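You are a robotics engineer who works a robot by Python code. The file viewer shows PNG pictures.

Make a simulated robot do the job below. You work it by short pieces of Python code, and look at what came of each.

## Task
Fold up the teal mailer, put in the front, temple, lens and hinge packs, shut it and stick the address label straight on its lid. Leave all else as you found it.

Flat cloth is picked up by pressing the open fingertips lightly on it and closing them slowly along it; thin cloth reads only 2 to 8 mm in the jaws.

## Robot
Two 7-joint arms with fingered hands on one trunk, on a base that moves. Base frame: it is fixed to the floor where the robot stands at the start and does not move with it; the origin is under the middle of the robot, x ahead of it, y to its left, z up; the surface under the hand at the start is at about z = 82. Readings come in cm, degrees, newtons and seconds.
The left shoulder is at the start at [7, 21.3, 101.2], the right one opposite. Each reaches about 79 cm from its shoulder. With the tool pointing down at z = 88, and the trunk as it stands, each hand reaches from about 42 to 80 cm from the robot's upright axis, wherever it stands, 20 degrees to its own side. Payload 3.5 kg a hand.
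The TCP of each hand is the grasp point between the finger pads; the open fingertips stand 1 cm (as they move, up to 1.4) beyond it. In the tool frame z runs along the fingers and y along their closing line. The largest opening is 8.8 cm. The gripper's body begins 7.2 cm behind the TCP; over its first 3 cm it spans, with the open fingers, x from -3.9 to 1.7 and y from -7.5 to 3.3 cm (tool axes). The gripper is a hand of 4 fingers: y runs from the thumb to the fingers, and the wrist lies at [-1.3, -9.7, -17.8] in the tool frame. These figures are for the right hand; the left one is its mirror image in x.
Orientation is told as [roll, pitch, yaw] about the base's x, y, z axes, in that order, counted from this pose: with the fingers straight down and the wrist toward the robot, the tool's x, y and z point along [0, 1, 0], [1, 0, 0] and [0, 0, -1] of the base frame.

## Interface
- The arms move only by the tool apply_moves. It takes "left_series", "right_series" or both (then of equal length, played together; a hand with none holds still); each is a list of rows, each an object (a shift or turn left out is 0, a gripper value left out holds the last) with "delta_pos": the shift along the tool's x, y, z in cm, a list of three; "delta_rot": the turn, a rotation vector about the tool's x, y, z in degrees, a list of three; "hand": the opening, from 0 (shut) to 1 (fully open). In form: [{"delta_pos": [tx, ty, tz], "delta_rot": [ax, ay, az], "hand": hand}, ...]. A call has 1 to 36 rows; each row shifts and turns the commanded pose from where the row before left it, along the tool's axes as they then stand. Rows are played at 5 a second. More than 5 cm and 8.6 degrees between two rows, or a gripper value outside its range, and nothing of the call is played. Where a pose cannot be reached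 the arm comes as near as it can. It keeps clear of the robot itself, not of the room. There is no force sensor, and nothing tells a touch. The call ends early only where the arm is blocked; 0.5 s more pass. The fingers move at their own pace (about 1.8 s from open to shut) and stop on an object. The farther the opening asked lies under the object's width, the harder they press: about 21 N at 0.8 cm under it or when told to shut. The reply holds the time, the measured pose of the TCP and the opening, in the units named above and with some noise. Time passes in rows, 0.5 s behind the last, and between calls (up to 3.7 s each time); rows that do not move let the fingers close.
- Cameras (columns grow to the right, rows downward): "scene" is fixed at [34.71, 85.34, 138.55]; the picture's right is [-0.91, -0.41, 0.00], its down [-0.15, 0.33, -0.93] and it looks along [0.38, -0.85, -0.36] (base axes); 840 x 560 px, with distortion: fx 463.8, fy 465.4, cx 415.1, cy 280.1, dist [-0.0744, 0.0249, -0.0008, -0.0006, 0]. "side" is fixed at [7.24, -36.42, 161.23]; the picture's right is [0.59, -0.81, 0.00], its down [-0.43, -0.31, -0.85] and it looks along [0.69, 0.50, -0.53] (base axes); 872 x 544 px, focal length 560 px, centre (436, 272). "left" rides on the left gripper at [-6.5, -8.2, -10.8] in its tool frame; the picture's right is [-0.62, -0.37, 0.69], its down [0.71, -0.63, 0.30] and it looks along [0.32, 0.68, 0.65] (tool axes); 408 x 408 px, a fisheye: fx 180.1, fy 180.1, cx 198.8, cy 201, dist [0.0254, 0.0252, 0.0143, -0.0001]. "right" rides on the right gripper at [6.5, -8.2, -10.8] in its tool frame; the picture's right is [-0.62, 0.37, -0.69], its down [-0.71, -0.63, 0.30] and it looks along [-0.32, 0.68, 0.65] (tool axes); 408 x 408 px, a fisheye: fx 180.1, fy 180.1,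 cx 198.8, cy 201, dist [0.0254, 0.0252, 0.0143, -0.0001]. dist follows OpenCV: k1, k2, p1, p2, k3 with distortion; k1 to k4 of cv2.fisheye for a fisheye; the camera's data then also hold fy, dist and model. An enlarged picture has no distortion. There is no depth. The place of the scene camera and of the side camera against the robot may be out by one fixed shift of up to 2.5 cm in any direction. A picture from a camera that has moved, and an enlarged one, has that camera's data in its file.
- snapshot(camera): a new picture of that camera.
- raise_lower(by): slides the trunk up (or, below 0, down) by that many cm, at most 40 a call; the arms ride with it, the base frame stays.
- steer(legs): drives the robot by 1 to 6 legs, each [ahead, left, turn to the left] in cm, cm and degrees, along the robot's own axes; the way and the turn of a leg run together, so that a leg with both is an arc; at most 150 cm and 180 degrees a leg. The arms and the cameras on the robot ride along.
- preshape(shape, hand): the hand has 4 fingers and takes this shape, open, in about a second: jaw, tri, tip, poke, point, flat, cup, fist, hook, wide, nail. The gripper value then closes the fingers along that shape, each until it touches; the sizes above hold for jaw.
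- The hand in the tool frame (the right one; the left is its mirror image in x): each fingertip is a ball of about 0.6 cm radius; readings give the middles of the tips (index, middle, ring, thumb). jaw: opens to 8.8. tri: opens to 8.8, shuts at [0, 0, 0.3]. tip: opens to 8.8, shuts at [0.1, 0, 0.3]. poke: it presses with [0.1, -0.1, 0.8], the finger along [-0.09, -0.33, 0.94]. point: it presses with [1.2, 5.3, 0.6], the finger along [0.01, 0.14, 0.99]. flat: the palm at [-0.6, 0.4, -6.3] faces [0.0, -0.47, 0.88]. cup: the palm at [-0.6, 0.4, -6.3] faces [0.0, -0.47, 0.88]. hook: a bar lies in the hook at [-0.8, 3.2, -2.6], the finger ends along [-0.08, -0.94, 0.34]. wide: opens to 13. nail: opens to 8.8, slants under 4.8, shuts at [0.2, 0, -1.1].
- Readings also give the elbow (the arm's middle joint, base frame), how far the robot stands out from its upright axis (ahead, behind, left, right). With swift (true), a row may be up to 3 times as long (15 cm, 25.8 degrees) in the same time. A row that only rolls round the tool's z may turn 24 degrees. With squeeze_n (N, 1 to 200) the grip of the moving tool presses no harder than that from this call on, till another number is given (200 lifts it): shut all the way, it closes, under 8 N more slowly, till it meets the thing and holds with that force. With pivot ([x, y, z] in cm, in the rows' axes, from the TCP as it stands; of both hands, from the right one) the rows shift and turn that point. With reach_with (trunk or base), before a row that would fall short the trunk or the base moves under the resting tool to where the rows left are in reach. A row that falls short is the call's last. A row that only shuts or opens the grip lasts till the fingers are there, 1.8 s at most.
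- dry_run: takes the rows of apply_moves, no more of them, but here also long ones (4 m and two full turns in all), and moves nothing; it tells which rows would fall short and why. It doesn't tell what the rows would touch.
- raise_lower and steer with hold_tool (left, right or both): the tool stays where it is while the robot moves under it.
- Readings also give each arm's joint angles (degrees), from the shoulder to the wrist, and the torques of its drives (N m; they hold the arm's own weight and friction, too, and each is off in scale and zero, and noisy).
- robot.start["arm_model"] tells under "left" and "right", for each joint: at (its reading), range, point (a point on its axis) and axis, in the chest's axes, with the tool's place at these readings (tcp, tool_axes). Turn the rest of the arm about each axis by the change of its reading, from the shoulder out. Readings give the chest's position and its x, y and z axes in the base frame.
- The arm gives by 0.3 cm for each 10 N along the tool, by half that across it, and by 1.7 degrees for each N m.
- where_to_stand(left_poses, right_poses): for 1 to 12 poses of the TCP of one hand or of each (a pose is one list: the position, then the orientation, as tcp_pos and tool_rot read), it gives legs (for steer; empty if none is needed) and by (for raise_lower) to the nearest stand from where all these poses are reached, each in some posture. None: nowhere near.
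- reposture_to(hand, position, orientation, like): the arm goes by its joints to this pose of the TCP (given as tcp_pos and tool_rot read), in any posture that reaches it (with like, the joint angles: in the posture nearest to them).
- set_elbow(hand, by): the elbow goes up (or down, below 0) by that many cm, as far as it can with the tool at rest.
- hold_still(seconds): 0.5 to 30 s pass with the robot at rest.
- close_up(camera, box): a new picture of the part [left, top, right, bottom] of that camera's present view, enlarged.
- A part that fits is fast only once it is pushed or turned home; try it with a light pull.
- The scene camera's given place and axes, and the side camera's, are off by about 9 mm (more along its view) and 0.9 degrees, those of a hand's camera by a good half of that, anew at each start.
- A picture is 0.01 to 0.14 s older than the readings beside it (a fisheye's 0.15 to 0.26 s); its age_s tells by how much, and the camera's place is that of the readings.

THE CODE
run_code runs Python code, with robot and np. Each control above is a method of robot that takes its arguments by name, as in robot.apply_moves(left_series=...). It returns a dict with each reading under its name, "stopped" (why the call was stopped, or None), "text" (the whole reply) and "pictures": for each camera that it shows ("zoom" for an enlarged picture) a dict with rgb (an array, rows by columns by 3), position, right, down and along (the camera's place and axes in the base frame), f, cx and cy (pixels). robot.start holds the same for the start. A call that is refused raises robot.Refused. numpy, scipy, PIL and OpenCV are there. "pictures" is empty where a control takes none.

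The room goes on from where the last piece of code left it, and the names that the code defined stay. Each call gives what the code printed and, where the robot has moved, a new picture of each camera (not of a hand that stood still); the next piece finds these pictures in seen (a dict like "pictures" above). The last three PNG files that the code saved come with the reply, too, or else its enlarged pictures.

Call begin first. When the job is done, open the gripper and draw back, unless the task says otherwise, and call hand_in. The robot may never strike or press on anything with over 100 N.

Request:
begin()

```text
The code runs in /workdir/runs/start0.
clock: 0.0
left_tcp_pos: [52.46, 14.13, 110.08]
left_tool_rot: [0.1, 0.1, -0.1]
left_grip_width: 8.75
left_shape: jaw
left_fingertips: [[-0.54, 4.96, 0.18], [0.88, 4.98, 0.26], [2.3, 4.97, -0.05], [-0.05, -5.04, 0.04]]
left_joint angles: [169.9, 6.1, 23.2, 91.0, 28.4, -41.6, -7.6]
left_joint torques: [9.78, 0.84, 1.34, -7.54, -0.14, 0.49, 0.09]
left_elbow: [14.98, 23.49, 129.74]
right_tcp_pos: [47.82, -21.51, 109.63]
right_tool_rot: [0.0, 0.0, 0.1]
right_grip_width: 8.78
right_shape: jaw
right_fingertips: [[0.51, 4.87, 0.25], [-0.92, 4.98, 0.26], [-2.26, 5.08, -0.02], [-0.04, -4.9, 0.07]]
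right_joint angles: [169.9, 29.8, 41.3, 100.0, 60.0, -31.5, -27.2]
right_joint torques: [6.91, -3.15, 3.76, -5.02, -0.4, 0.36, -0.07]
right_elbow: [13.97, -34.51, 126.85]
trunk travel left (down, up): [-57.5, 26.5]
robot x, y, heading: [0.05, 0.25, 0.2]
stands out: [58.9, 26.5, 29.5, 42.0]
chest position: [0.22, -0.07, 101.1]
chest axes: [[1.0, 0.0, -0.0024], [0.0, 1.0, 0.0005], [0.0024, -0.0005, 1.0]]
at 0 s; pictures: scene, right, left, side
```

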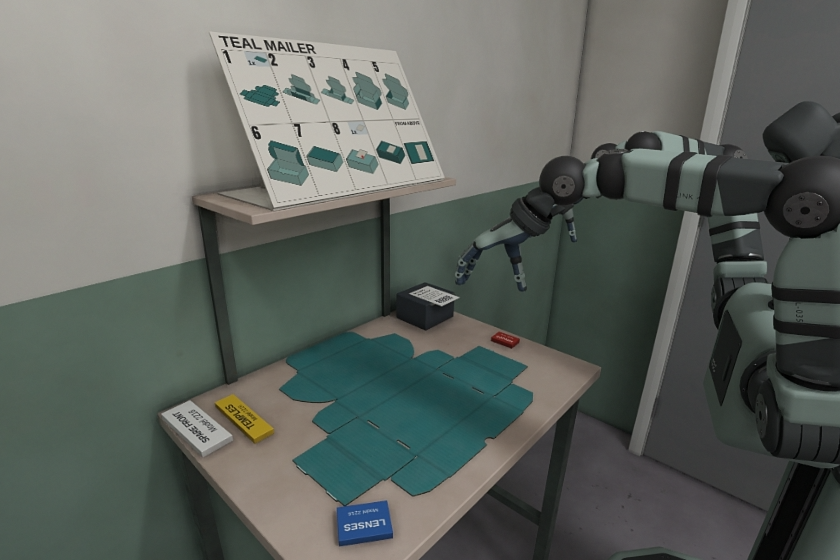

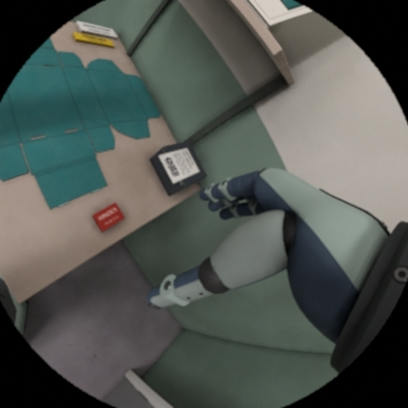

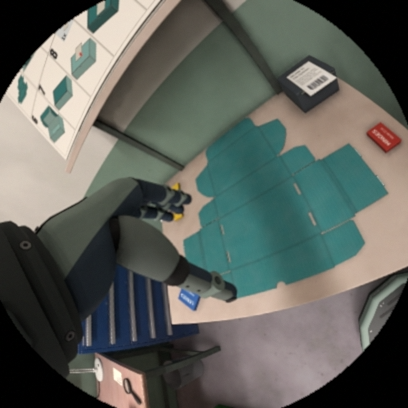

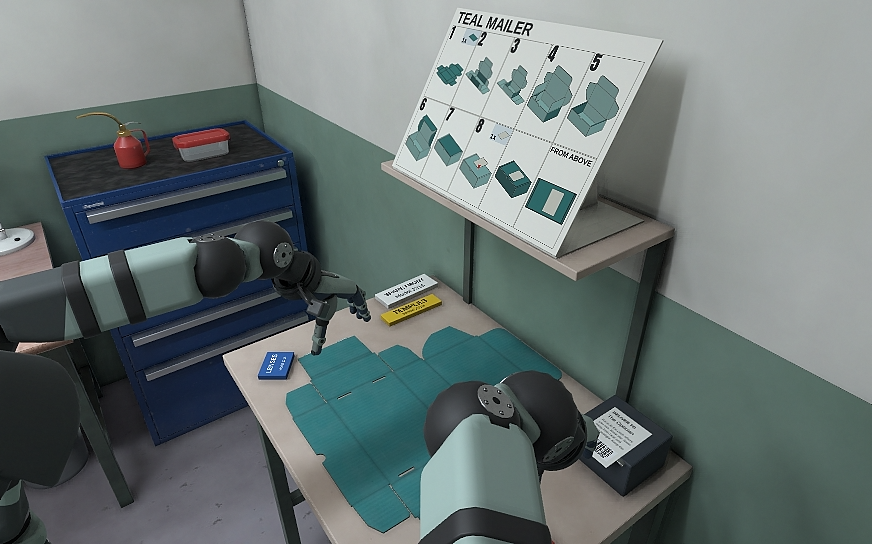

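```python
import os, json
from PIL import Image
print(robot.start.keys())
print(robot.start['arm_model'])
for k,v in robot.start['pictures'].items():
    print(k,{a:b for a,b in v.items() if a!='rgb'})
r=robot.close_up(camera='scene',box=[200,20,460,215])
Image.fromarray(r['pictures']['zoom']['rgb']).save('a.png')
r=robot.close_up(camera='side',box=[380,0,680,270])
Image.fromarray(r['pictures']['zoom']['rgb']).save('b.png')
r=robot.close_up(camera='scene',box=[260,310,560,520])
Image.fromarray(r['pictures']['zoom']['rgb']).save('c.png')
print(r['text'])
```

```text
dict_keys(['stopped', 'text', 'clock', 'left_tcp_pos', 'left_tool_rot', 'left_grip_width', 'left_shape', 'left_fingertips', 'left_joint angles', 'left_joint torques', 'left_elbow', 'right_tcp_pos', 'right_tool_rot', 'right_grip_width', 'right_shape', 'right_fingertips', 'right_joint angles', 'right_joint torques', 'right_elbow', 'trunk travel left (down, up)', 'robot x, y, heading', 'stands out', 'chest position', 'chest axes', 'pictures', 'arm_model'])
{'left': {'at': [169.89, 6.09, 23.23, 91.03, 28.4, -41.61, -7.61], 'range': [[-66.0, 170.0], [-23.0, 147.0], [-147.0, 147.0], [2.0, 144.0], [-84.0, 84.0], [-115.0, 115.0], [-172.0, 172.0]], 'point': [[6.76, 14.59, 0.03], [6.76, 21.34, 0.02], [8.28, 22.28, 8.69], [14.48, 23.34, 28.58], [35.17, 14.9, 28.41], [42.23, 15.53, 26.98], [45.56, 15.53, 22.6]], 'axis': [[0.0, -1.0, 0.0005], [-0.9849, 0.0001, 0.1732], [-0.1722, -0.1065, -0.9793], [0.3716, 0.9136, -0.1647], [0.1886, 0.0994, 0.977], [0.1055, -0.9912, 0.0805], [-0.6048, 0.0003, 0.7964]], 'slides': [False, False, False, False, False, False, False], 'tcp': [51.98, 14.26, 9.23], 'tool_axes': [[0.0001, 1.0, -0.0004], [1.0, 0.0, 0.0037], [0.0037, -0.0004, -1.0]]}, 'right': {'at': [169.87, 29.82, 41.3, 100.01, 60.03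, -31.53, -27.23], 'range': [[-66.0, 170.0], [-23.0, 147.0], [-147.0, 147.0], [2.0, 144.0], [-84.0, 84.0], [-115.0, 115.0], [-172.0, 172.0]], 'point': [[6.76, -14.49, 0.04], [6.76, -21.24, 0.04], [8.09, -25.64, 7.61], [13.51, -34.25, 25.82], [31.15, -20.96, 29.26], [37.55, -22.7, 26.39], [40.88, -22.7, 22.01]], 'axis': [[0.0, -1.0, 0.0005], [0.9848, -0.0001, -0.1736], [0.1506, -0.4969, 0.8547], [-0.5852, 0.652, 0.4822], [-0.2868, 0.3898, -0.8751], [-0.3648, -0.8891, -0.2765], [0.6051, -0.0007, -0.7962]], 'slides': [False, False, False, False, False, False, False], 'tcp': [47.31, -21.45, 8.64], 'tool_axes': [[0.0005, 1.0, -0.0005], [1.0, -0.0005, 0.0041], [0.0041, -0.0005, -1.0]]}}
scene {'position': array([ 34.71,  85.34, 138.55]), 'right': array([-0.9136, -0.4066,  0.    ]), 'down': array([-0.1463,  0.3286, -0.9331]), 'along': array([ 0.3794, -0.8524, -0.3597]), 'f': 463.8, 'cx': 415.1, 'cy': 280.1, 'fy': 465.4, 'dist': array([-0.0744,  0.0249, -0.0008, -0.0006,  0.    ]), 'model': 'radial', 'age_s': 0.058}
right {'position': array([ 39.57, -15.11, 120.41]), 'right': array([ 0.3701, -0.6215,  0.6905]), 'down': array([-0.6304, -0.714 , -0.3048]), 'along': array([ 0.6824, -0.3224, -0.656 ]), 'f': 180.1, 'cx': 198.8, 'cy': 201.0, 'fy': 180.1, 'dist': array([ 0.0254,  0.0252,  0.0143, -0.0001]), 'model': 'fisheye', 'age_s': 0.221}
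left {'position': array([ 44.29,   7.72, 121.17]), 'right': array([-0.3695, -0.6196, -0.6924]), 'down': array([-0.6294,  0.7151, -0.304 ]), 'along': array([ 0.6836,  0.3236, -0.6543]), 'f': 180.1, 'cx': 198.8, 'cy': 201.0, 'fy': 180.1, 'dist': array([ 0.0254,  0.0252,  0.0143, -0.0001]), 'model': 'fisheye', 'age_s': 0.178}
side {'position': array([  7.24, -36.42, 161.23]), 'right': array([ 0.5884, -0.8085,  0.    ]), 'down': array([-0.4274, -0.3111, -0.8488]), 'along': array([ 0.6863,  0.4995, -0.5287]), 'f': 560.4, 'cx': 436.0, 'cy': 272.0, 'age_s': 0.088}
2.61 times; it has an f, cx and cy of its own
at 0 s; pictures: a.png, b.png, c.png
```

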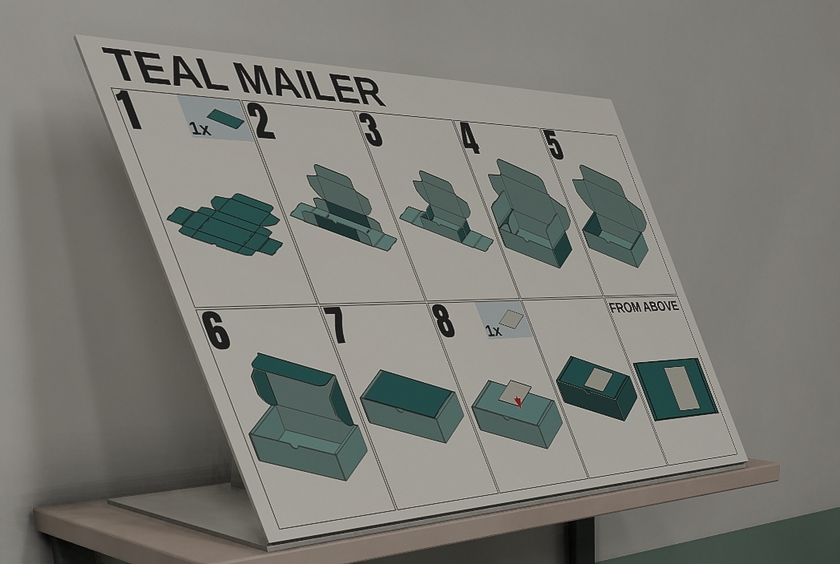

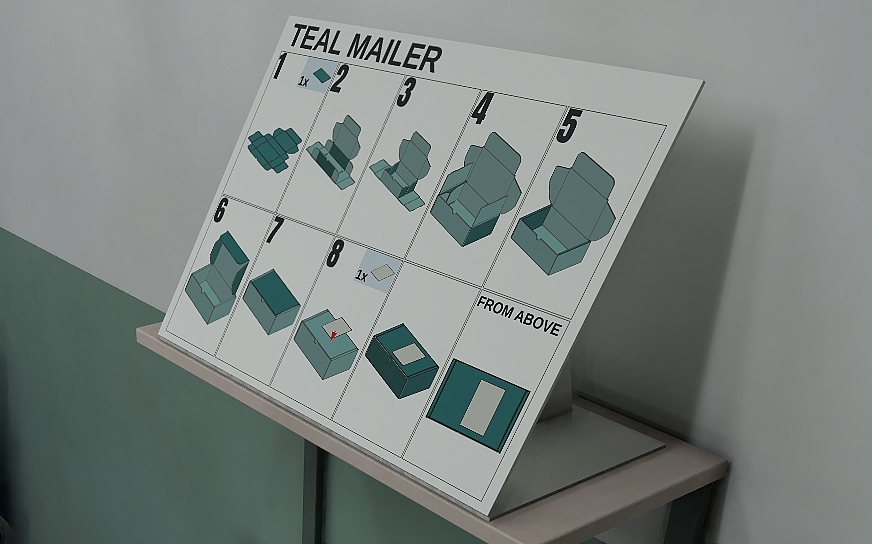

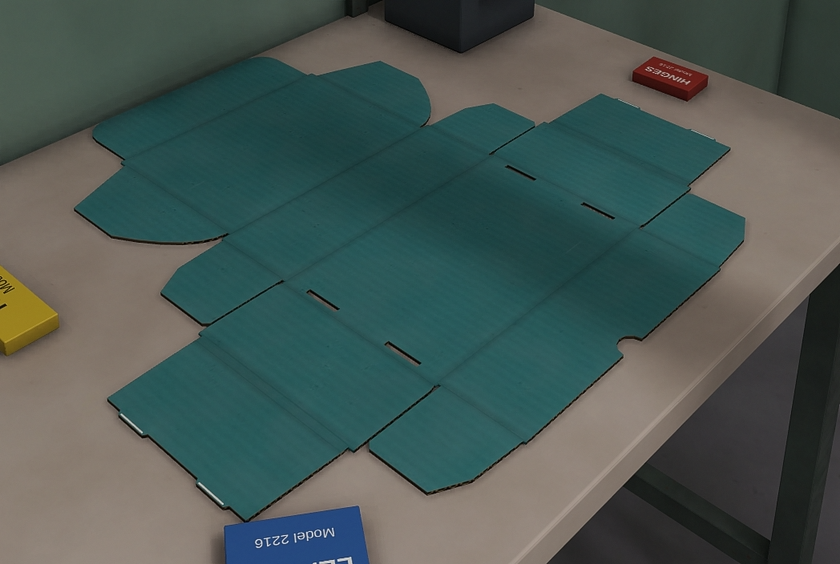

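```python
r=robot.close_up(camera='scene',box=[275,55,415,125])
Image.fromarray(r['pictures']['zoom']['rgb']).save('a.png')
r=robot.close_up(camera='side',box=[490,40,640,150])
Image.fromarray(r['pictures']['zoom']['rgb']).save('b.png')
r=robot.close_up(camera='scene',box=[255,115,445,195])
Image.fromarray(r['pictures']['zoom']['rgb']).save('c.png')
print(r['text'])
```

```text
4.35 times; it has an f, cx and cy of its own
at 0 s; pictures: a.png, b.png, c.png
```

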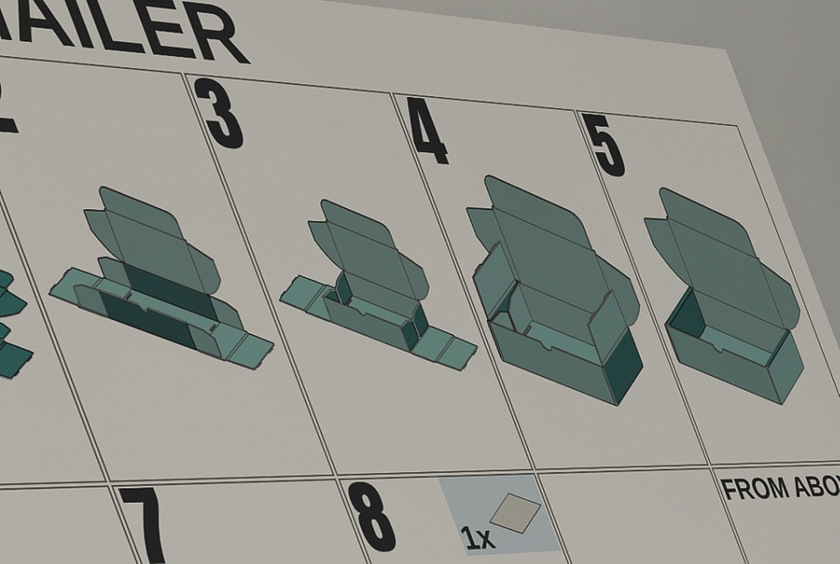

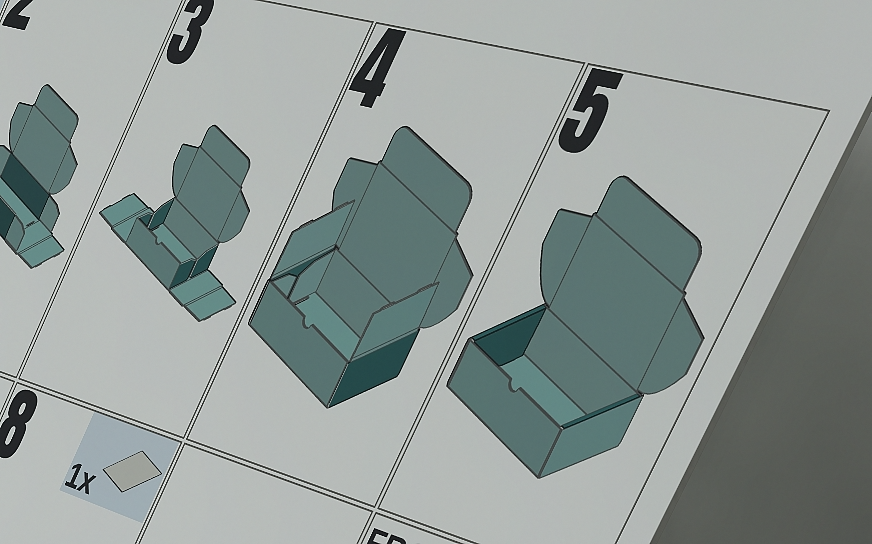

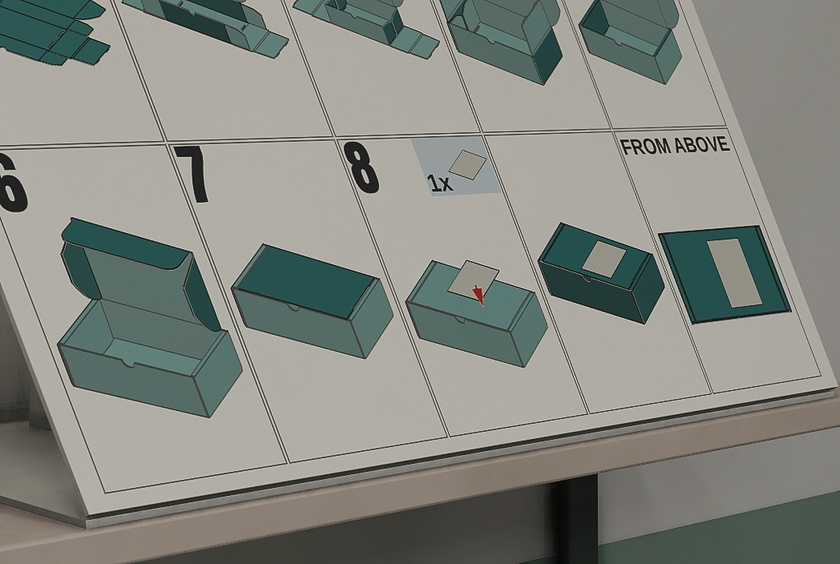

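```python
r=robot.close_up(camera='side',box=[455,130,605,235])
Image.fromarray(r['pictures']['zoom']['rgb']).save('a.png')
r=robot.close_up(camera='side',box=[555,385,700,505])
Image.fromarray(r['pictures']['zoom']['rgb']).save('b.png')
r=robot.close_up(camera='scene',box=[380,270,530,360])
Image.fromarray(r['pictures']['zoom']['rgb']).save('c.png')
print(r['text'])
```

```text
5.56 times; it has an f, cx and cy of its own
at 0 s; pictures: a.png, b.png, c.png
```

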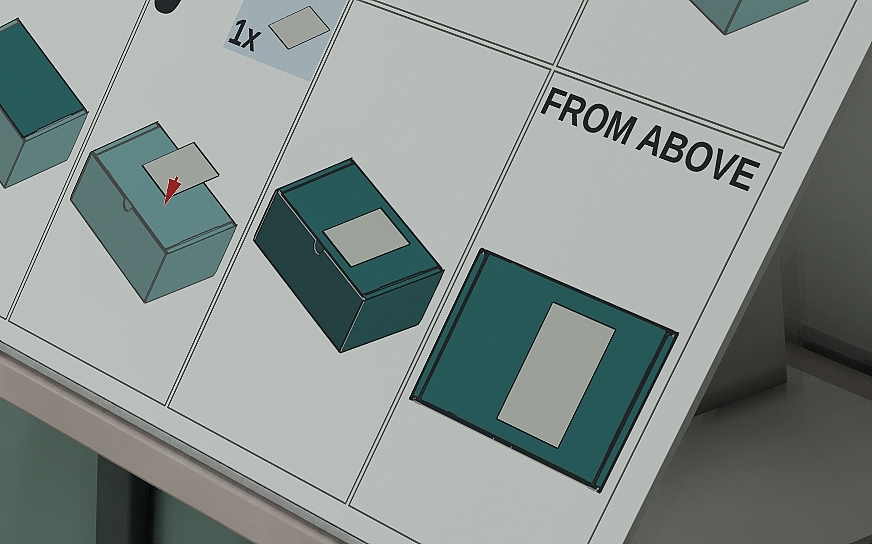

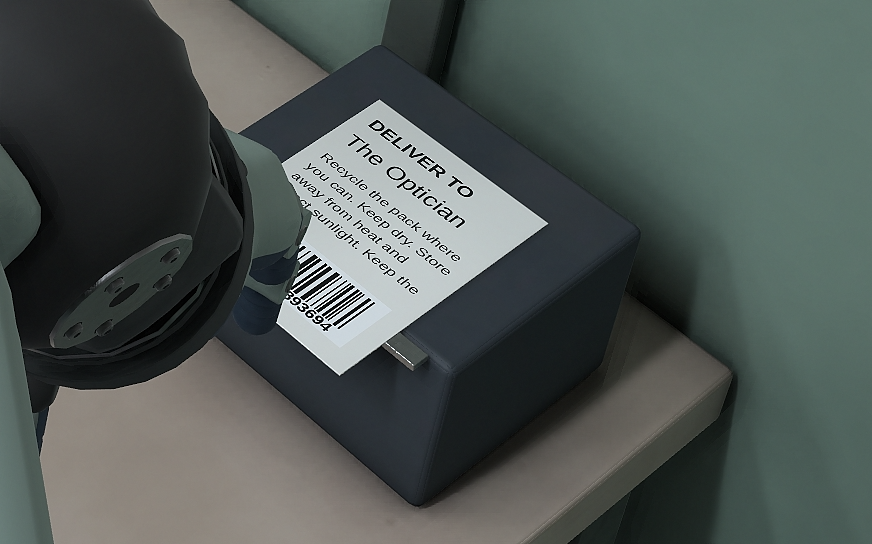

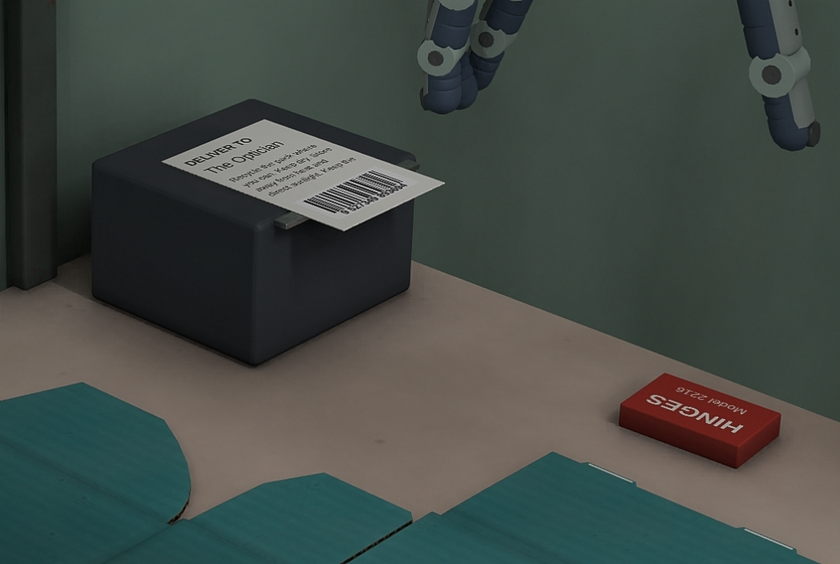

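```python
import cv2, time
from scipy.spatial.transform import Rotation as Rot
np.set_printoptions(precision=2,suppress=True,linewidth=150)
def camR(p): return np.array([p['right'],p['down'],p['along']],float)
def proj(p,X):
    X=np.asarray(X,float); sh=X.shape[:-1]; X=X.reshape(-1,3)
    c=(X-p['position'])@camR(p).T
    f=p['f']; fy=p.get('fy',f); m=p.get('model')
    if m=='fisheye':
        r=np.hypot(c[:,0],c[:,1]); th=np.arctan2(r,c[:,2]); k=p['dist']
        thd=th*(1+k[0]*th**2+k[1]*th**4+k[2]*th**6+k[3]*th**8)
        s=thd/np.maximum(r,1e-9); x=c[:,0]*s; y=c[:,1]*s
    else:
        x=c[:,0]/c[:,2]; y=c[:,1]/c[:,2]
        if m=='radial':
            k1,k2,p1,p2,k3=p['dist']; r2=x*x+y*y; d=1+k1*r2+k2*r2**2+k3*r2**3
            x,y=x*d+2*p1*x*y+p2*(r2+2*x*x), y*d+p1*(r2+2*y*y)+2*p2*x*y
    return np.stack([f*x+p['cx'],fy*y+p['cy']],-1).reshape(sh+(2,))
def ray(p,uv):
    uv=np.asarray(uv,float); f=p['f']; fy=p.get('fy',f); m=p.get('model')
    x=(uv[0]-p['cx'])/f; y=(uv[1]-p['cy'])/fy
    if m=='fisheye':
        thd=np.hypot(x,y); th=thd; k=p['dist']
        for _ in range(30): th=thd/(1+k[0]*th**2+k[1]*th**4+k[2]*th**6+k[3]*th**8)
        d=np.array([x/thd*np.sin(th),y/thd*np.sin(th),np.cos(th)])
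    else:
        if m=='radial':
            k1,k2,p1,p2,k3=p['dist']; x0,y0=x,y
            for _ in range(30):
                r2=x*x+y*y; dd=1+k1*r2+k2*r2**2+k3*r2**3
                x,y=(x0-2*p1*x*y-p2*(r2+2*x*x))/dd,(y0-p1*(r2+2*y*y)-2*p2*x*y)/dd
        d=np.array([x,y,1.])
    d=camR(p).T@d
    return d/np.linalg.norm(d)
def onz(p,uv,z=82):
    d=ray(p,uv); t=(z-p['position'][2])/d[2]; return p['position']+t*d
def tri(obs):
    A=np.zeros((3,3)); b=np.zeros(3)
    for p,uv in obs:
        d=ray(p,uv); M=np.eye(3)-np.outer(d,d); A+=M; b+=M@p['position']
    X=np.linalg.solve(A,b)
    return X,[float(np.round(np.linalg.norm(np.cross(X-p['position'],ray(p,uv))),2)) for p,uv in obs]
def ortho(p,xr=(30,90),yr=(-45,50),z=82,s=10,grid=5,gain=1.3):
    # up = +x, left = +y
    H=int((xr[1]-xr[0])*s); W=int((yr[1]-yr[0])*s)
    xs=xr[1]-(np.arange(H))/s; ys=yr[1]-(np.arange(W))/s
    X=np.stack([np.repeat(xs[:,None],W,1),np.repeat(ys[None],H,0),np.full((H,W),z)],-1)
    uv=proj(p,X).astype(np.float32)
    im=cv2.remap(p['rgb'],uv[...,0],uv[...,1],cv2.INTER_CUBIC)
    im=np.clip(im.astype(float)*gain,0,255).astype(np.uint8)
    if grid:
        ov=im.copy()
        for x in np.arange(np.ceil(xr[0]/grid)*grid,xr[1]+1e-6,grid):
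            v=int(round((xr[1]-x)*s)); cv2.line(ov,(0,v),(W,v),(255,255,0),1); cv2.putText(im,'%g'%x,(2,v-2),0,0.4,(255,0,0),1);cv2.putText(ov,'%g'%x,(2,v-2),0,0.4,(255,0,0),1)
        for y in np.arange(np.ceil(yr[0]/grid)*grid,yr[1]+1e-6,grid):
            u=int(round((yr[1]-y)*s)); cv2.line(ov,(u,0),(u,H),(255,255,0),1); cv2.putText(im,'%g'%y,(u+2,12),0,0.4,(255,0,0),1);cv2.putText(ov,'%g'%y,(u+2,12),0,0.4,(255,0,0),1)
        im=cv2.addWeighted(im,0.75,ov,0.25,0)
    return im
def save(n,im): Image.fromarray(im).save(n)
P0=robot.start['pictures']
save('a.png',ortho(P0['scene'])); save('b.png',ortho(P0['side'])); save('c.png',ortho(P0['left']))
```

```text
at 0 s; pictures: a.png, b.png, c.png
```

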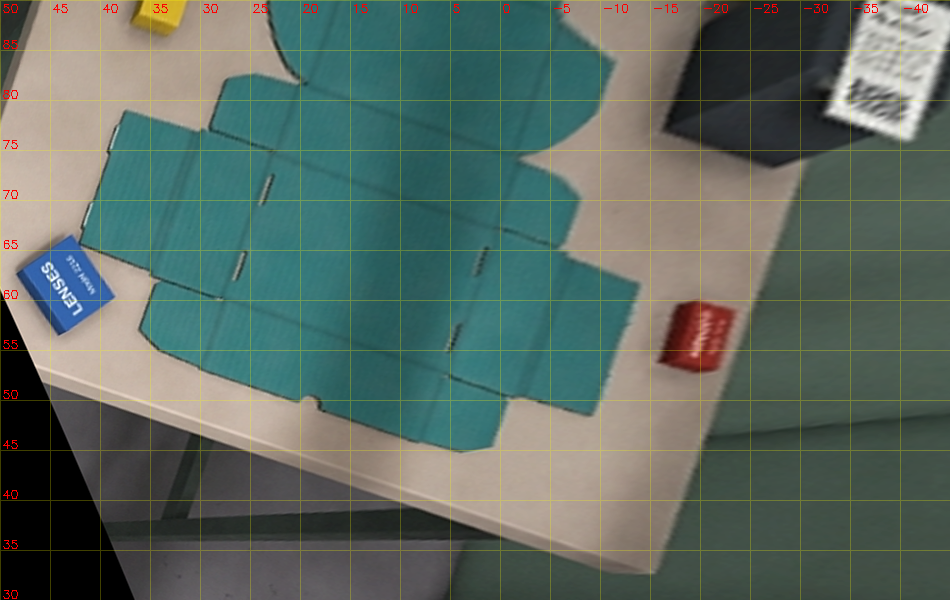

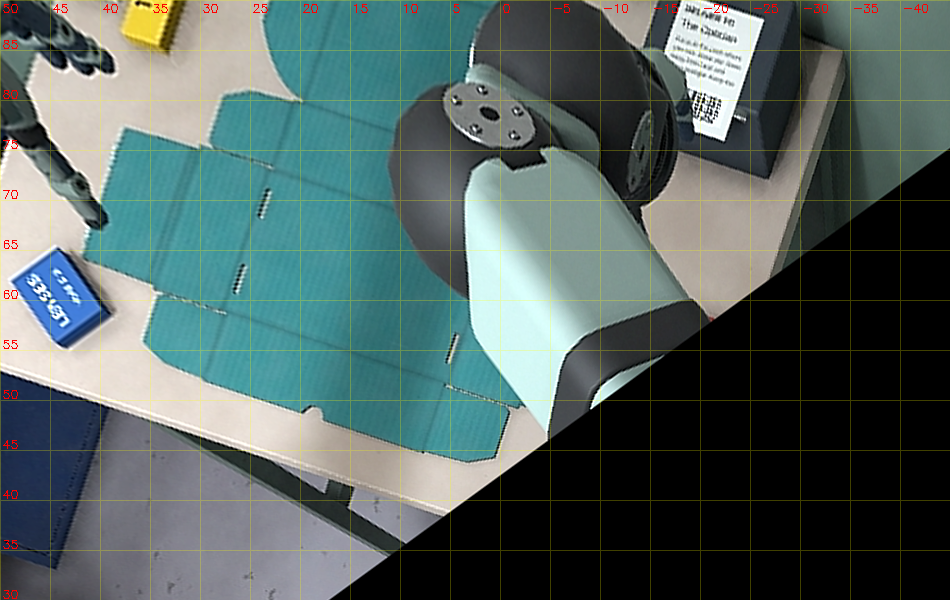

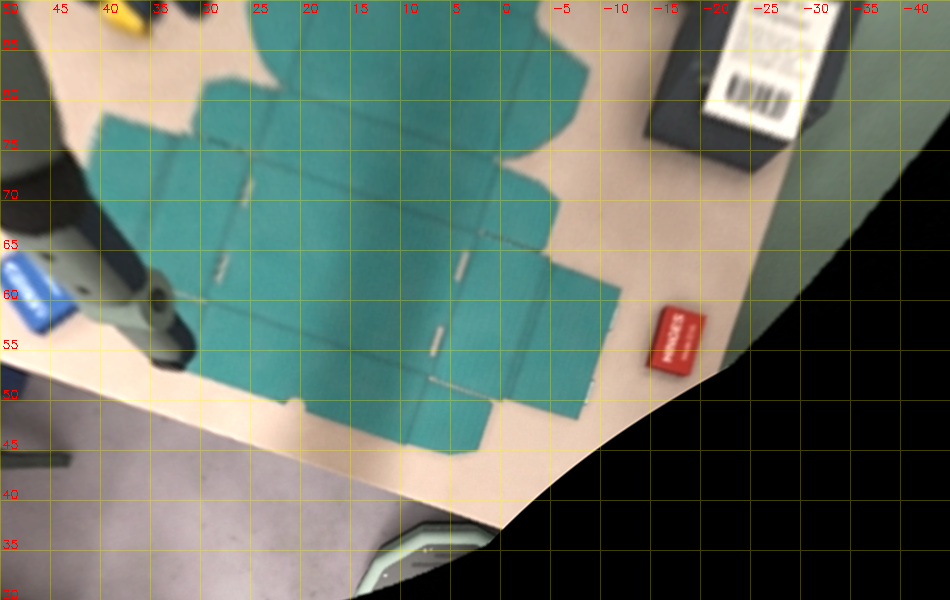

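```python
save('a.png',ortho(P0['scene'],xr=(30,115),yr=(-40,65),s=9))
r=robot.close_up(camera='scene',box=[440,150,620,300])
save('b.png',r['pictures']['zoom']['rgb'])
r=robot.close_up(camera='side',box=[240,215,450,385])
save('c.png',r['pictures']['zoom']['rgb'])
```

```text
at 0 s; pictures: a.png, b.png, c.png
```

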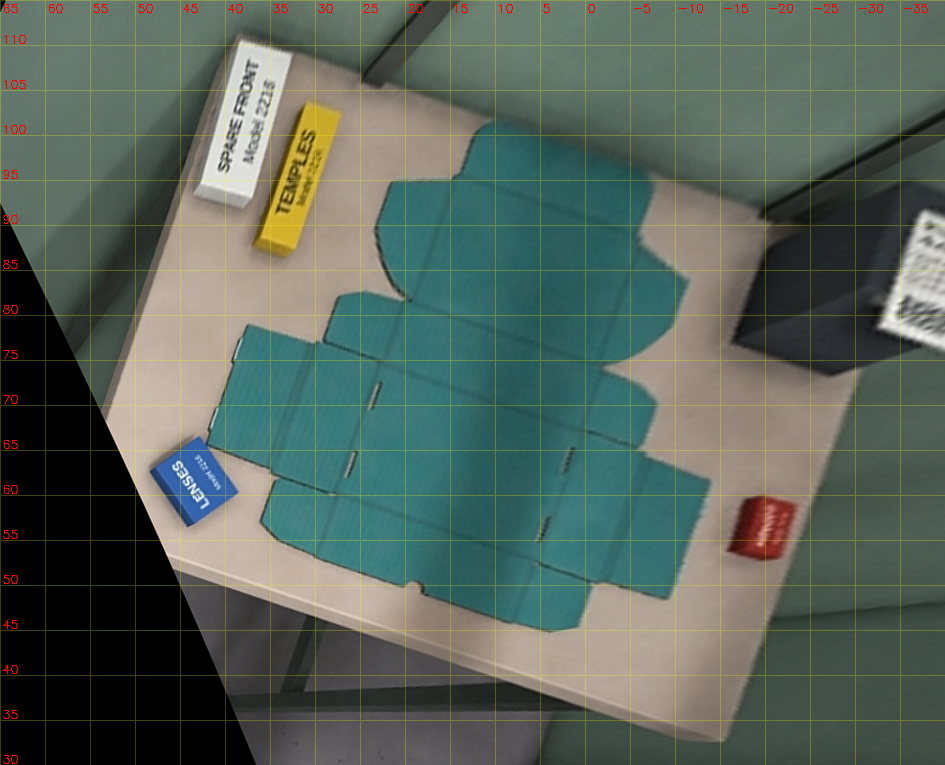

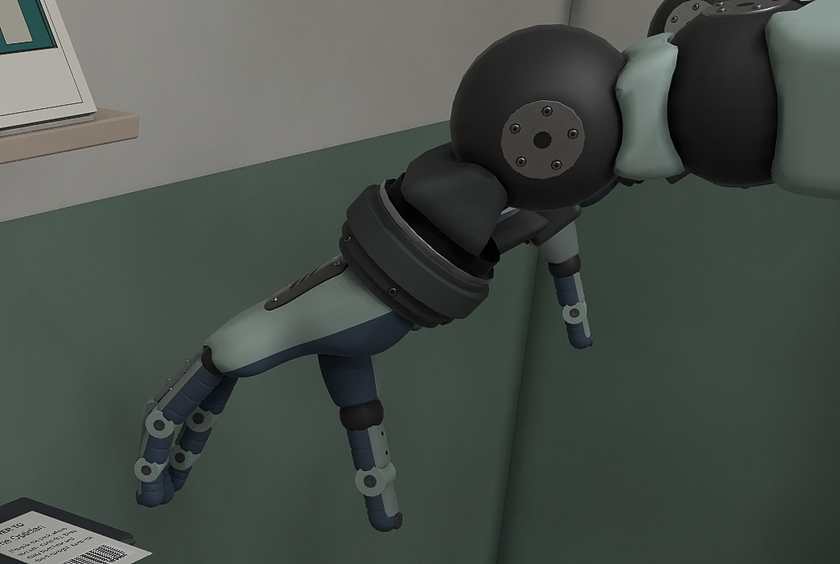

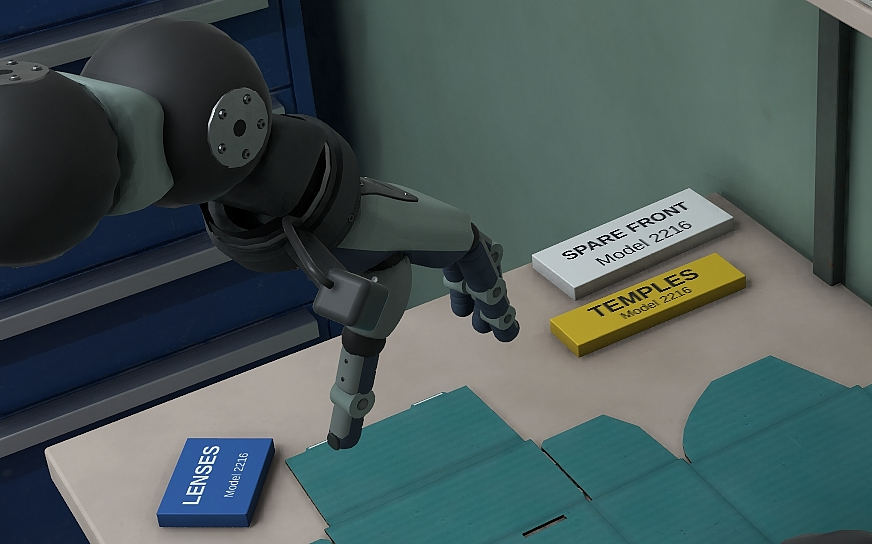

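```python
S,D=P0['scene'],P0['side']
print('shelf FL',tri([(S,(251,216)),(D,(382,162))]))
print('shelf FR',tri([(S,(455,179)),(D,(577,271))]))
print('shelf BL',tri([(S,(193,197)),(D,(470,150))]))
print('sheet TL',tri([(S,(209,32)),(D,(457,8))]))
print('sheet TR',tri([(S,(395,50)),(D,(663,39))]))
print('slot',tri([(S,(375,425)),(D,(380,379))]),tri([(S,(403,444)),(D,(337,397))]))
R0=np.array([[0,1,0],[1,0,0],[0,0,-1.]]).T
def rpy2R(r): return Rot.from_euler('xyz',r,degrees=True).as_matrix()@R0
def R2rpy(R): return Rot.from_matrix(R@R0.T).as_euler('xyz',degrees=True)
last=robot.start
AM=robot.start['arm_model']
def fk(h,q,all=False):
    m=AM[h]; R=np.eye(3); t=np.zeros(3); pts=[]
    for i in range(7):
        a=np.array(m['axis'][i]); a/=np.linalg.norm(a); p=np.array(m['point'][i])
        pts.append(R@p+t)
        Ri=Rot.from_rotvec(a*np.radians(q[i]-m['at'][i])).as_matrix()
        t=R@(p-Ri@p)+t; R=R@Ri
    out=(R@np.array(m['tcp'])+t, R@np.array(m['tool_axes']).T)
    return out+(np.array(pts),) if all else out
print(fk('left',last['left_joint angles']))
print(robot.dry_run(left_series=[{'delta_pos':[0,0,20]}])['text'])
help(robot)
```

```text
shelf FL (array([ 84.97,  33.04, 122.22]), [0.39, 0.39])
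shelf FR (array([ 69.23, -14.42, 122.21]), [0.1, 0.1])
shelf BL (array([105.14,  25.72, 121.4 ]), [1.38, 1.38])
sheet TL (array([ 97.45,  24.74, 148.96]), [0.52, 0.52])
sheet TR (array([ 84.3 , -15.32, 149.24]), [0.3, 0.3])
slot (array([70.28, 23.52, 81.87]), [0.25, 0.25]) (array([62.12, 26.98, 82.23]), [1.08, 1.08])
(array([52.  , 14.28,  9.26]), array([[-0.,  1.,  0.],
       [ 1.,  0., -0.],
       [-0.,  0., -1.]]))
every row is in reach
left fingertips at the last pose, as now bent (base frame): [[57.3, 13.7, 90.0], [57.4, 15.1, 89.9], [57.4, 16.5, 90.2], [47.4, 14.2, 90.1]]
Help on Robot in module __main__ object:

class Robot(builtins.object)
 |  Methods defined here:
 |
 |  __getattr__(self, name)
 |
 |  __init__(self)
 |      Initialize self.  See help(type(self)) for accurate signature.
 |
 |  ----------------------------------------------------------------------
 |  Data descriptors defined here:
 |
 |  __dict__
 |      dictionary for instance variables
 |
 |  __weakref__
 |      list of weak references to the object
 |
 |  ----------------------------------------------------------------------
 |  Data and other attributes defined here:
 |
 |  Refused = <class '__main__.Refused'>
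at 0 s; pictures: scene, side
```

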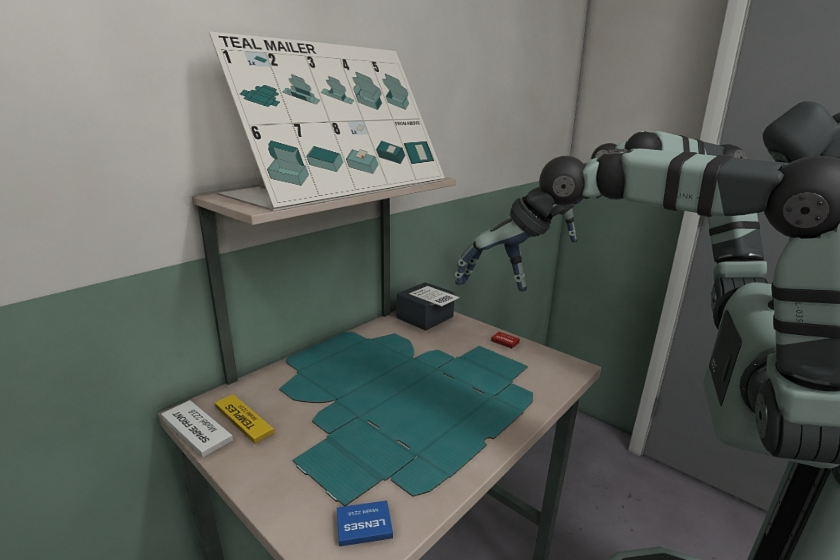

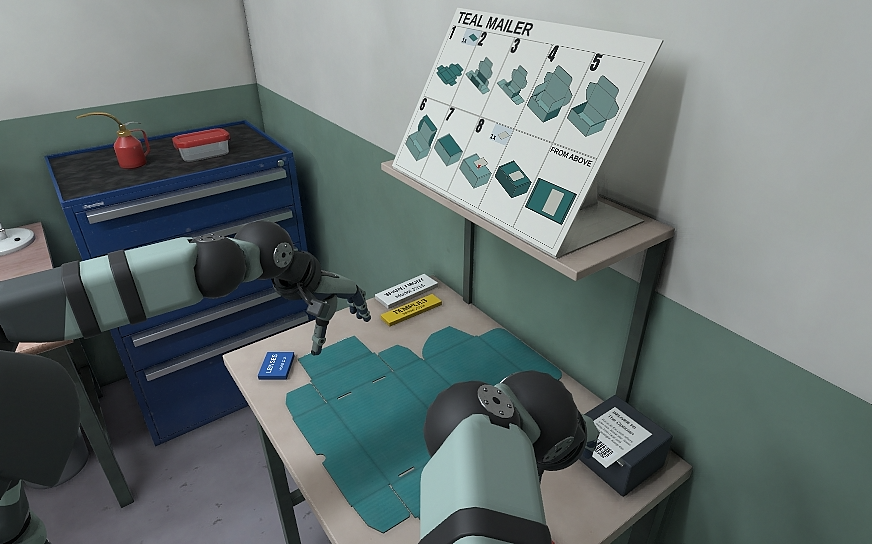

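```python
for uv in [(155,445),(125,505),(45,485),(30,543)]: print(uv,onz(D,uv,0))
# table front edge & blank direction
a=onz(S,(600,367)); b=onz(S,(420,553)); print(a,b,np.degrees(np.arctan2(b[0]-a[0],b[1]-a[1])))
a=onz(D,(224,354)); b=onz(D,(343,543)); print(a,b,np.degrees(np.arctan2(a[0]-b[0],a[1]-b[1])))
```

```text
(155, 445) [ 60.11 128.51   0.  ]
(125, 505) [ 40.54 113.33   0.  ]
(45, 485) [ 28.7  142.62   0.  ]
(30, 543) [ 16.4  124.06   0.  ]
[ 32.8  -15.25  82.  ] [51.98 44.86 82.  ] 17.696600037304087
[55.92 55.79 82.  ] [39.46  4.35 82.  ] 17.74212202197236
at 0 s; pictures: none, as the robot has not moved
```

```python
r=robot.steer(legs=[[0,0,-18.2],[0,34,0]])
print(r['text']); last=r
```

```text
clock: 3.0
left_tcp_pos: [64.58, 29.85, 110.14]
left_tool_rot: [-0.1, 0.1, -17.4]
left_grip_width: 8.75
left_shape: jaw
left_fingertips: [[-0.54, 4.96, 0.18], [0.88, 4.98, 0.26], [2.3, 4.97, -0.05], [-0.05, -5.04, 0.04]]
left_joint angles: [169.9, 5.9, 23.3, 90.9, 28.4, -41.8, -7.6]
left_joint torques: [9.32, -0.3, 2.04, -7.96, -0.19, 0.42, 0.13]
left_elbow: [30.9, 48.97, 129.5]
right_tcp_pos: [49.38, -2.97, 109.53]
right_tool_rot: [-0.1, 0.2, -17.4]
right_grip_width: 8.78
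right_shape: jaw
right_fingertips: [[0.51, 4.87, 0.25], [-0.92, 4.98, 0.26], [-2.26, 5.08, -0.02], [-0.04, -4.9, 0.07]]
right_joint angles: [169.9, 29.9, 41.2, 99.9, 60.1, -31.6, -27.4]
right_joint torques: [7.54, -1.81, 3.15, -5.1, -0.35, 0.39, -0.13]
right_elbow: [12.76, -5.12, 126.94]
trunk travel left (down, up): [-57.5, 26.5]
robot x, y, heading: [9.78, 31.98, -17.5]
stands out: [58.9, 26.5, 30.0, 41.5]
chest position: [10.37, 31.9, 101.06]
chest axes: [[0.9542, -0.2991, -0.0023], [0.2991, 0.9542, -0.0039], [0.0034, 0.003, 1.0]]
at 3 s; pictures: scene, right, left, side
```

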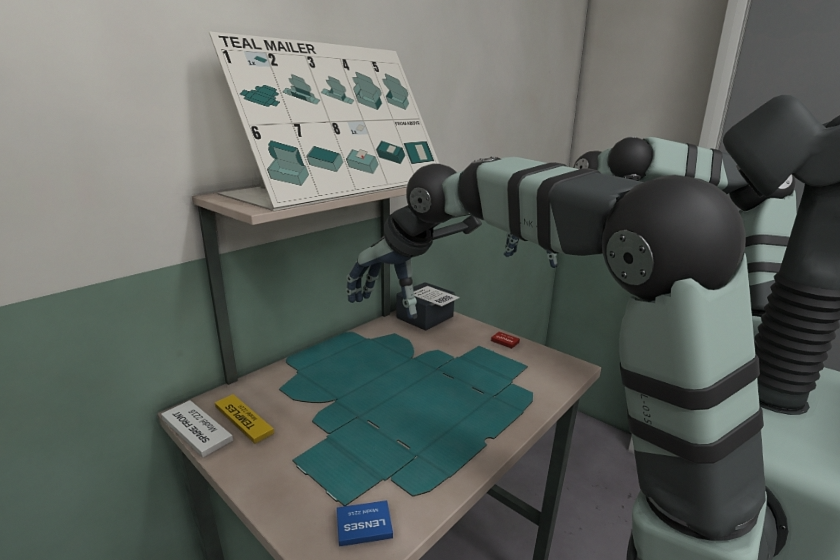

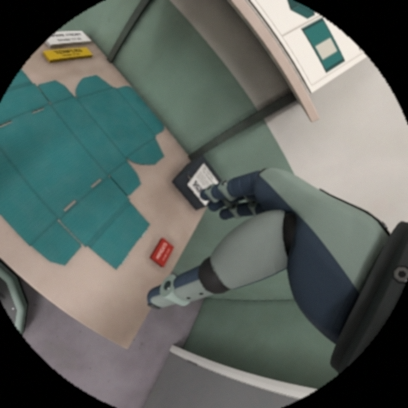

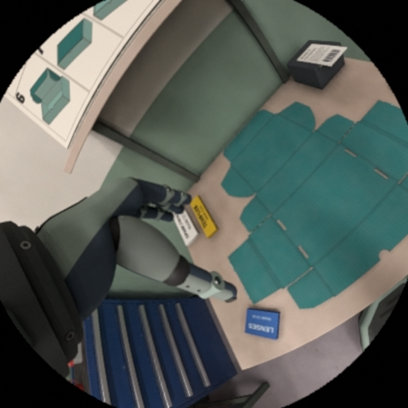

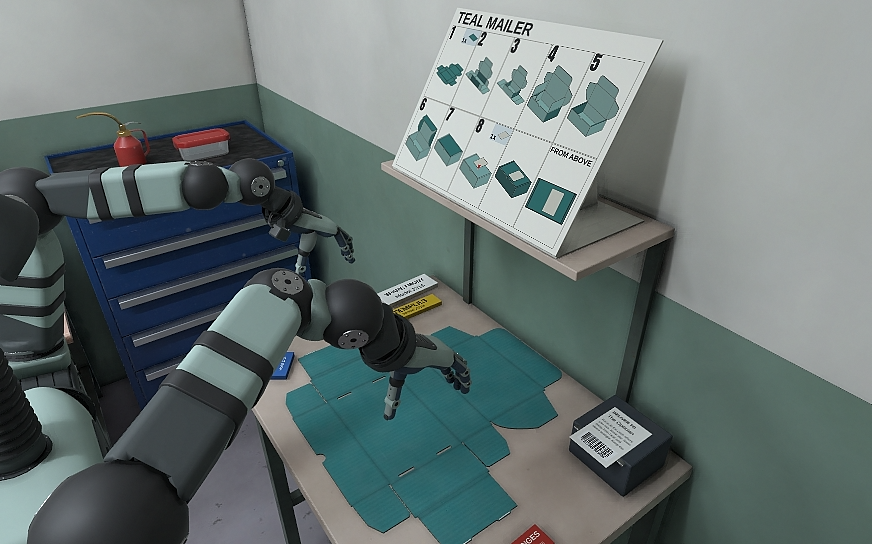

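```python
TH=-18.0
RW=Rot.from_euler('z',TH,degrees=True).as_matrix(); OW=np.array([10.5,32.3,0.])
def toW(p): return (np.asarray(p,float)-OW)@RW
def toB(p): return np.asarray(p,float)@RW.T+OW
def ori(roll=0,pitch=0,yaw=0): return rpy2R([roll,pitch,yaw])
def meas(h,r=None):
    r=r or last
    return toW(r[h+'_tcp_pos']), RW.T@rpy2R(r[h+'_tool_rot'])
def tips(h,r=None):
    r=r or last
    p,R=meas(h,r); return p+np.array(r[h+'_fingertips'])@R.T
CAL={}
def camW(p,name=None):
    q=dict(p); q['position']=toW(p['position'])
    for k in ('right','down','along'): q[k]=np.asarray(p[k])@RW
    q['name']=name
    return q
cmd={h:meas(h) for h in ('left','right')}
def interp(a,b,t):
    rv=Rot.from_matrix(a[1].T@b[1]).as_rotvec()
    return a[0]+(b[0]-a[0])*t, a[1]@Rot.from_rotvec(rv*t).as_matrix()
def nsteps(a,b,step,astep):
    return max(1,int(np.ceil(max(np.linalg.norm(b[0]-a[0])/step, np.degrees(Rot.from_matrix(a[1].T@b[1]).magnitude())/astep)-1e-6)))
def rows_of(start,poses,hands=None):
    rows=[]; a=start
    for i,b in enumerate(poses):
        row={'delta_pos':[float(x) for x in a[1].T@(b[0]-a[0])],'delta_rot':[float(x) for x in np.degrees(Rot.from_matrix(a[1].T@b[1]).as_rotvec())]}
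        if hands is not None and hands[i] is not None: row['hand']=float(hands[i])
        rows.append(row); a=b
    return rows
def expand(L,Rr,step,astep):
    W={'left':L,'right':Rr}; W={h:w for h,w in W.items() if w is not None}
    n=max(len(w) for w in W.values())
    out={h:[] for h in W}; hs={h:[] for h in W}; cur={h:cmd[h] for h in W}
    for i in range(n):
        tg={}; hd={}
        for h,w in W.items():
            e=w[i] if i<len(w) and w[i] is not None else (cur[h][0],cur[h][1])
            p=cur[h][0] if e[0] is None else np.asarray(e[0],float)
            R=cur[h][1] if len(e)<2 or e[1] is None else e[1]
            tg[h]=(p,R); hd[h]=e[2] if len(e)>2 else None
        k=max(nsteps(cur[h],tg[h],step,astep) for h in W)
        for h in W:
            for j in range(k):
                out[h].append(interp(cur[h],tg[h],(j+1)/k)); hs[h].append(hd[h] if j==k-1 else None)
            cur[h]=tg[h]
    return out,hs
def status(hs=('left','right')):
    for h in hs:
        p,R=meas(h); e=p-cmd[h][0]; ea=np.degrees(Rot.from_matrix(R@cmd[h][1].T).as_rotvec())
        print(h,'pos',p,'rpy',R2rpy(R),'err',e,ea,'w',last[h+'_grip_width'],'q',np.round(last[h+'_joint angles']).astype(int))
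def sync(hs=('left','right')):
    for h in hs: cmd[h]=meas(h)
class Stop(Exception): pass
def go(L=None,R=None,step=3.0,astep=7.0,quiet=False,**kw):
    global last
    out,hs=expand(L,R,step,astep)
    n=len(next(iter(out.values())))
    for s in range(0,n,36):
        args={h+'_series':rows_of(cmd[h],out[h][s:s+36],hs[h][s:s+36]) for h in out}
        r=robot.apply_moves(**args,**kw); last=r
        for h in out: cmd[h]=out[h][min(s+36,n)-1]
        if r['stopped']:
            print('STOPPED',r['stopped']); print(r['text']); status(out.keys()); sync(out.keys()); raise Stop()
    if not quiet: status(out.keys())
    return r
def dry(L=None,R=None,step=1e3,astep=170):
    out,hs=expand(L,R,step,astep)
    r=robot.dry_run(**{h+'_series':rows_of(cmd[h],out[h][:36],hs[h][:36]) for h in out})
    return r['text']
def shape(h,s):
    global last
    last=robot.preshape(shape=s,hand=h); print(h,s,last[h+'_fingertips'],last['stopped'])
def zoom(cam,box):
    return camW(robot.close_up(camera=cam,box=[int(b) for b in box])['pictures']['zoom'],cam)
def snap(cam): return camW(robot.snapshot(camera=cam)['pictures'][cam],cam)
status()
print(dry(L=[([52,22,98],ori())],R=[([52,-22,98],ori())]))
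r=go(L=[([52,22,98],ori())],R=[([52,-22,98],ori())])
print(r['text'])
```

```text
left pos [ 52.19  14.38 110.14] rpy [-0.1  0.1  0.6] err [0. 0. 0.] [0. 0. 0.] w 8.75 q [170   6  23  91  28 -42  -8]
right pos [ 47.88 -21.53 109.53] rpy [-0.1  0.2  0.6] err [0. 0. 0.] [0. 0. 0.] w 8.78 q [170  30  41 100  60 -32 -27]
every row is in reach
left fingertips at the last pose, as now bent (base frame): [[71.0, 34.8, 97.9], [71.5, 36.1, 97.8], [71.9, 37.4, 98.1], [61.7, 38.3, 98.0]]
right fingertips at the last pose, as now bent (base frame): [[57.7, -6.0, 97.9], [57.4, -7.3, 97.8], [57.0, -8.6, 98.1], [48.2, -3.4, 98.0]]
left pos [51.96 21.63 97.99] rpy [0.  0.3 0. ] err [-0.04 -0.37 -0.01] [-0.   0.3  0. ] w 8.75 q [166  18  15 110  23 -19 -13]
right pos [ 51.84 -22.65  98.32] rpy [ 0.3  0.1 -0.1] err [-0.16 -0.65  0.32] [ 0.3  0.1 -0.1] w 8.78 q [154  37  44 108  56 -12 -24]
clock: 5.1
left_tcp_pos: [66.6, 36.81, 97.99]
left_tool_rot: [0.0, 0.3, -18.0]
left_grip_width: 8.75
left_shape: jaw
left_fingertips: [[-0.54, 4.96, 0.18], [0.88, 4.98, 0.26], [2.3, 4.97, -0.05], [-0.05, -5.04, 0.04]]
left_joint angles: [165.8, 17.6, 14.7, 109.8, 23.4, -19.0, -12.7]
left_joint torques: [10.72, -1.9, 2.8, -6.48, -0.24, 0.46, 0.1]
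left_elbow: [34.83, 54.79, 128.02]
right_tcp_pos: [52.8, -5.26, 98.32]
right_tool_rot: [0.3, 0.1, -18.1]
right_grip_width: 8.78
right_shape: jaw
right_fingertips: [[0.51, 4.87, 0.25], [-0.92, 4.98, 0.26], [-2.26, 5.08, -0.02], [-0.04, -4.9, 0.07]]
right_joint angles: [154.2, 37.2, 43.9, 108.2, 56.4, -11.5, -23.6]
right_joint torques: [8.96, -4.28, 5.23, -4.52, -0.46, 0.26, -0.03]
right_elbow: [17.57, -10.22, 122.34]
left joints allow a turn about the tool's z of: [140.0, -80.0]
right joints allow a turn about the tool's z of: [90.0, -150.0]
trunk travel left (down, up): [-57.5, 26.5]
robot x, y, heading: [9.77, 31.95, -17.5]
stands out: [58.7, 26.5, 35.9, 45.2]
chest position: [10.21, 31.48, 101.19]
chest axes: [[0.9542, -0.2992, -0.0027], [0.2992, 0.9542, 0.0003], [0.0025, -0.001, 1.0]]
at 5 s; pictures: scene, right, left, side
```

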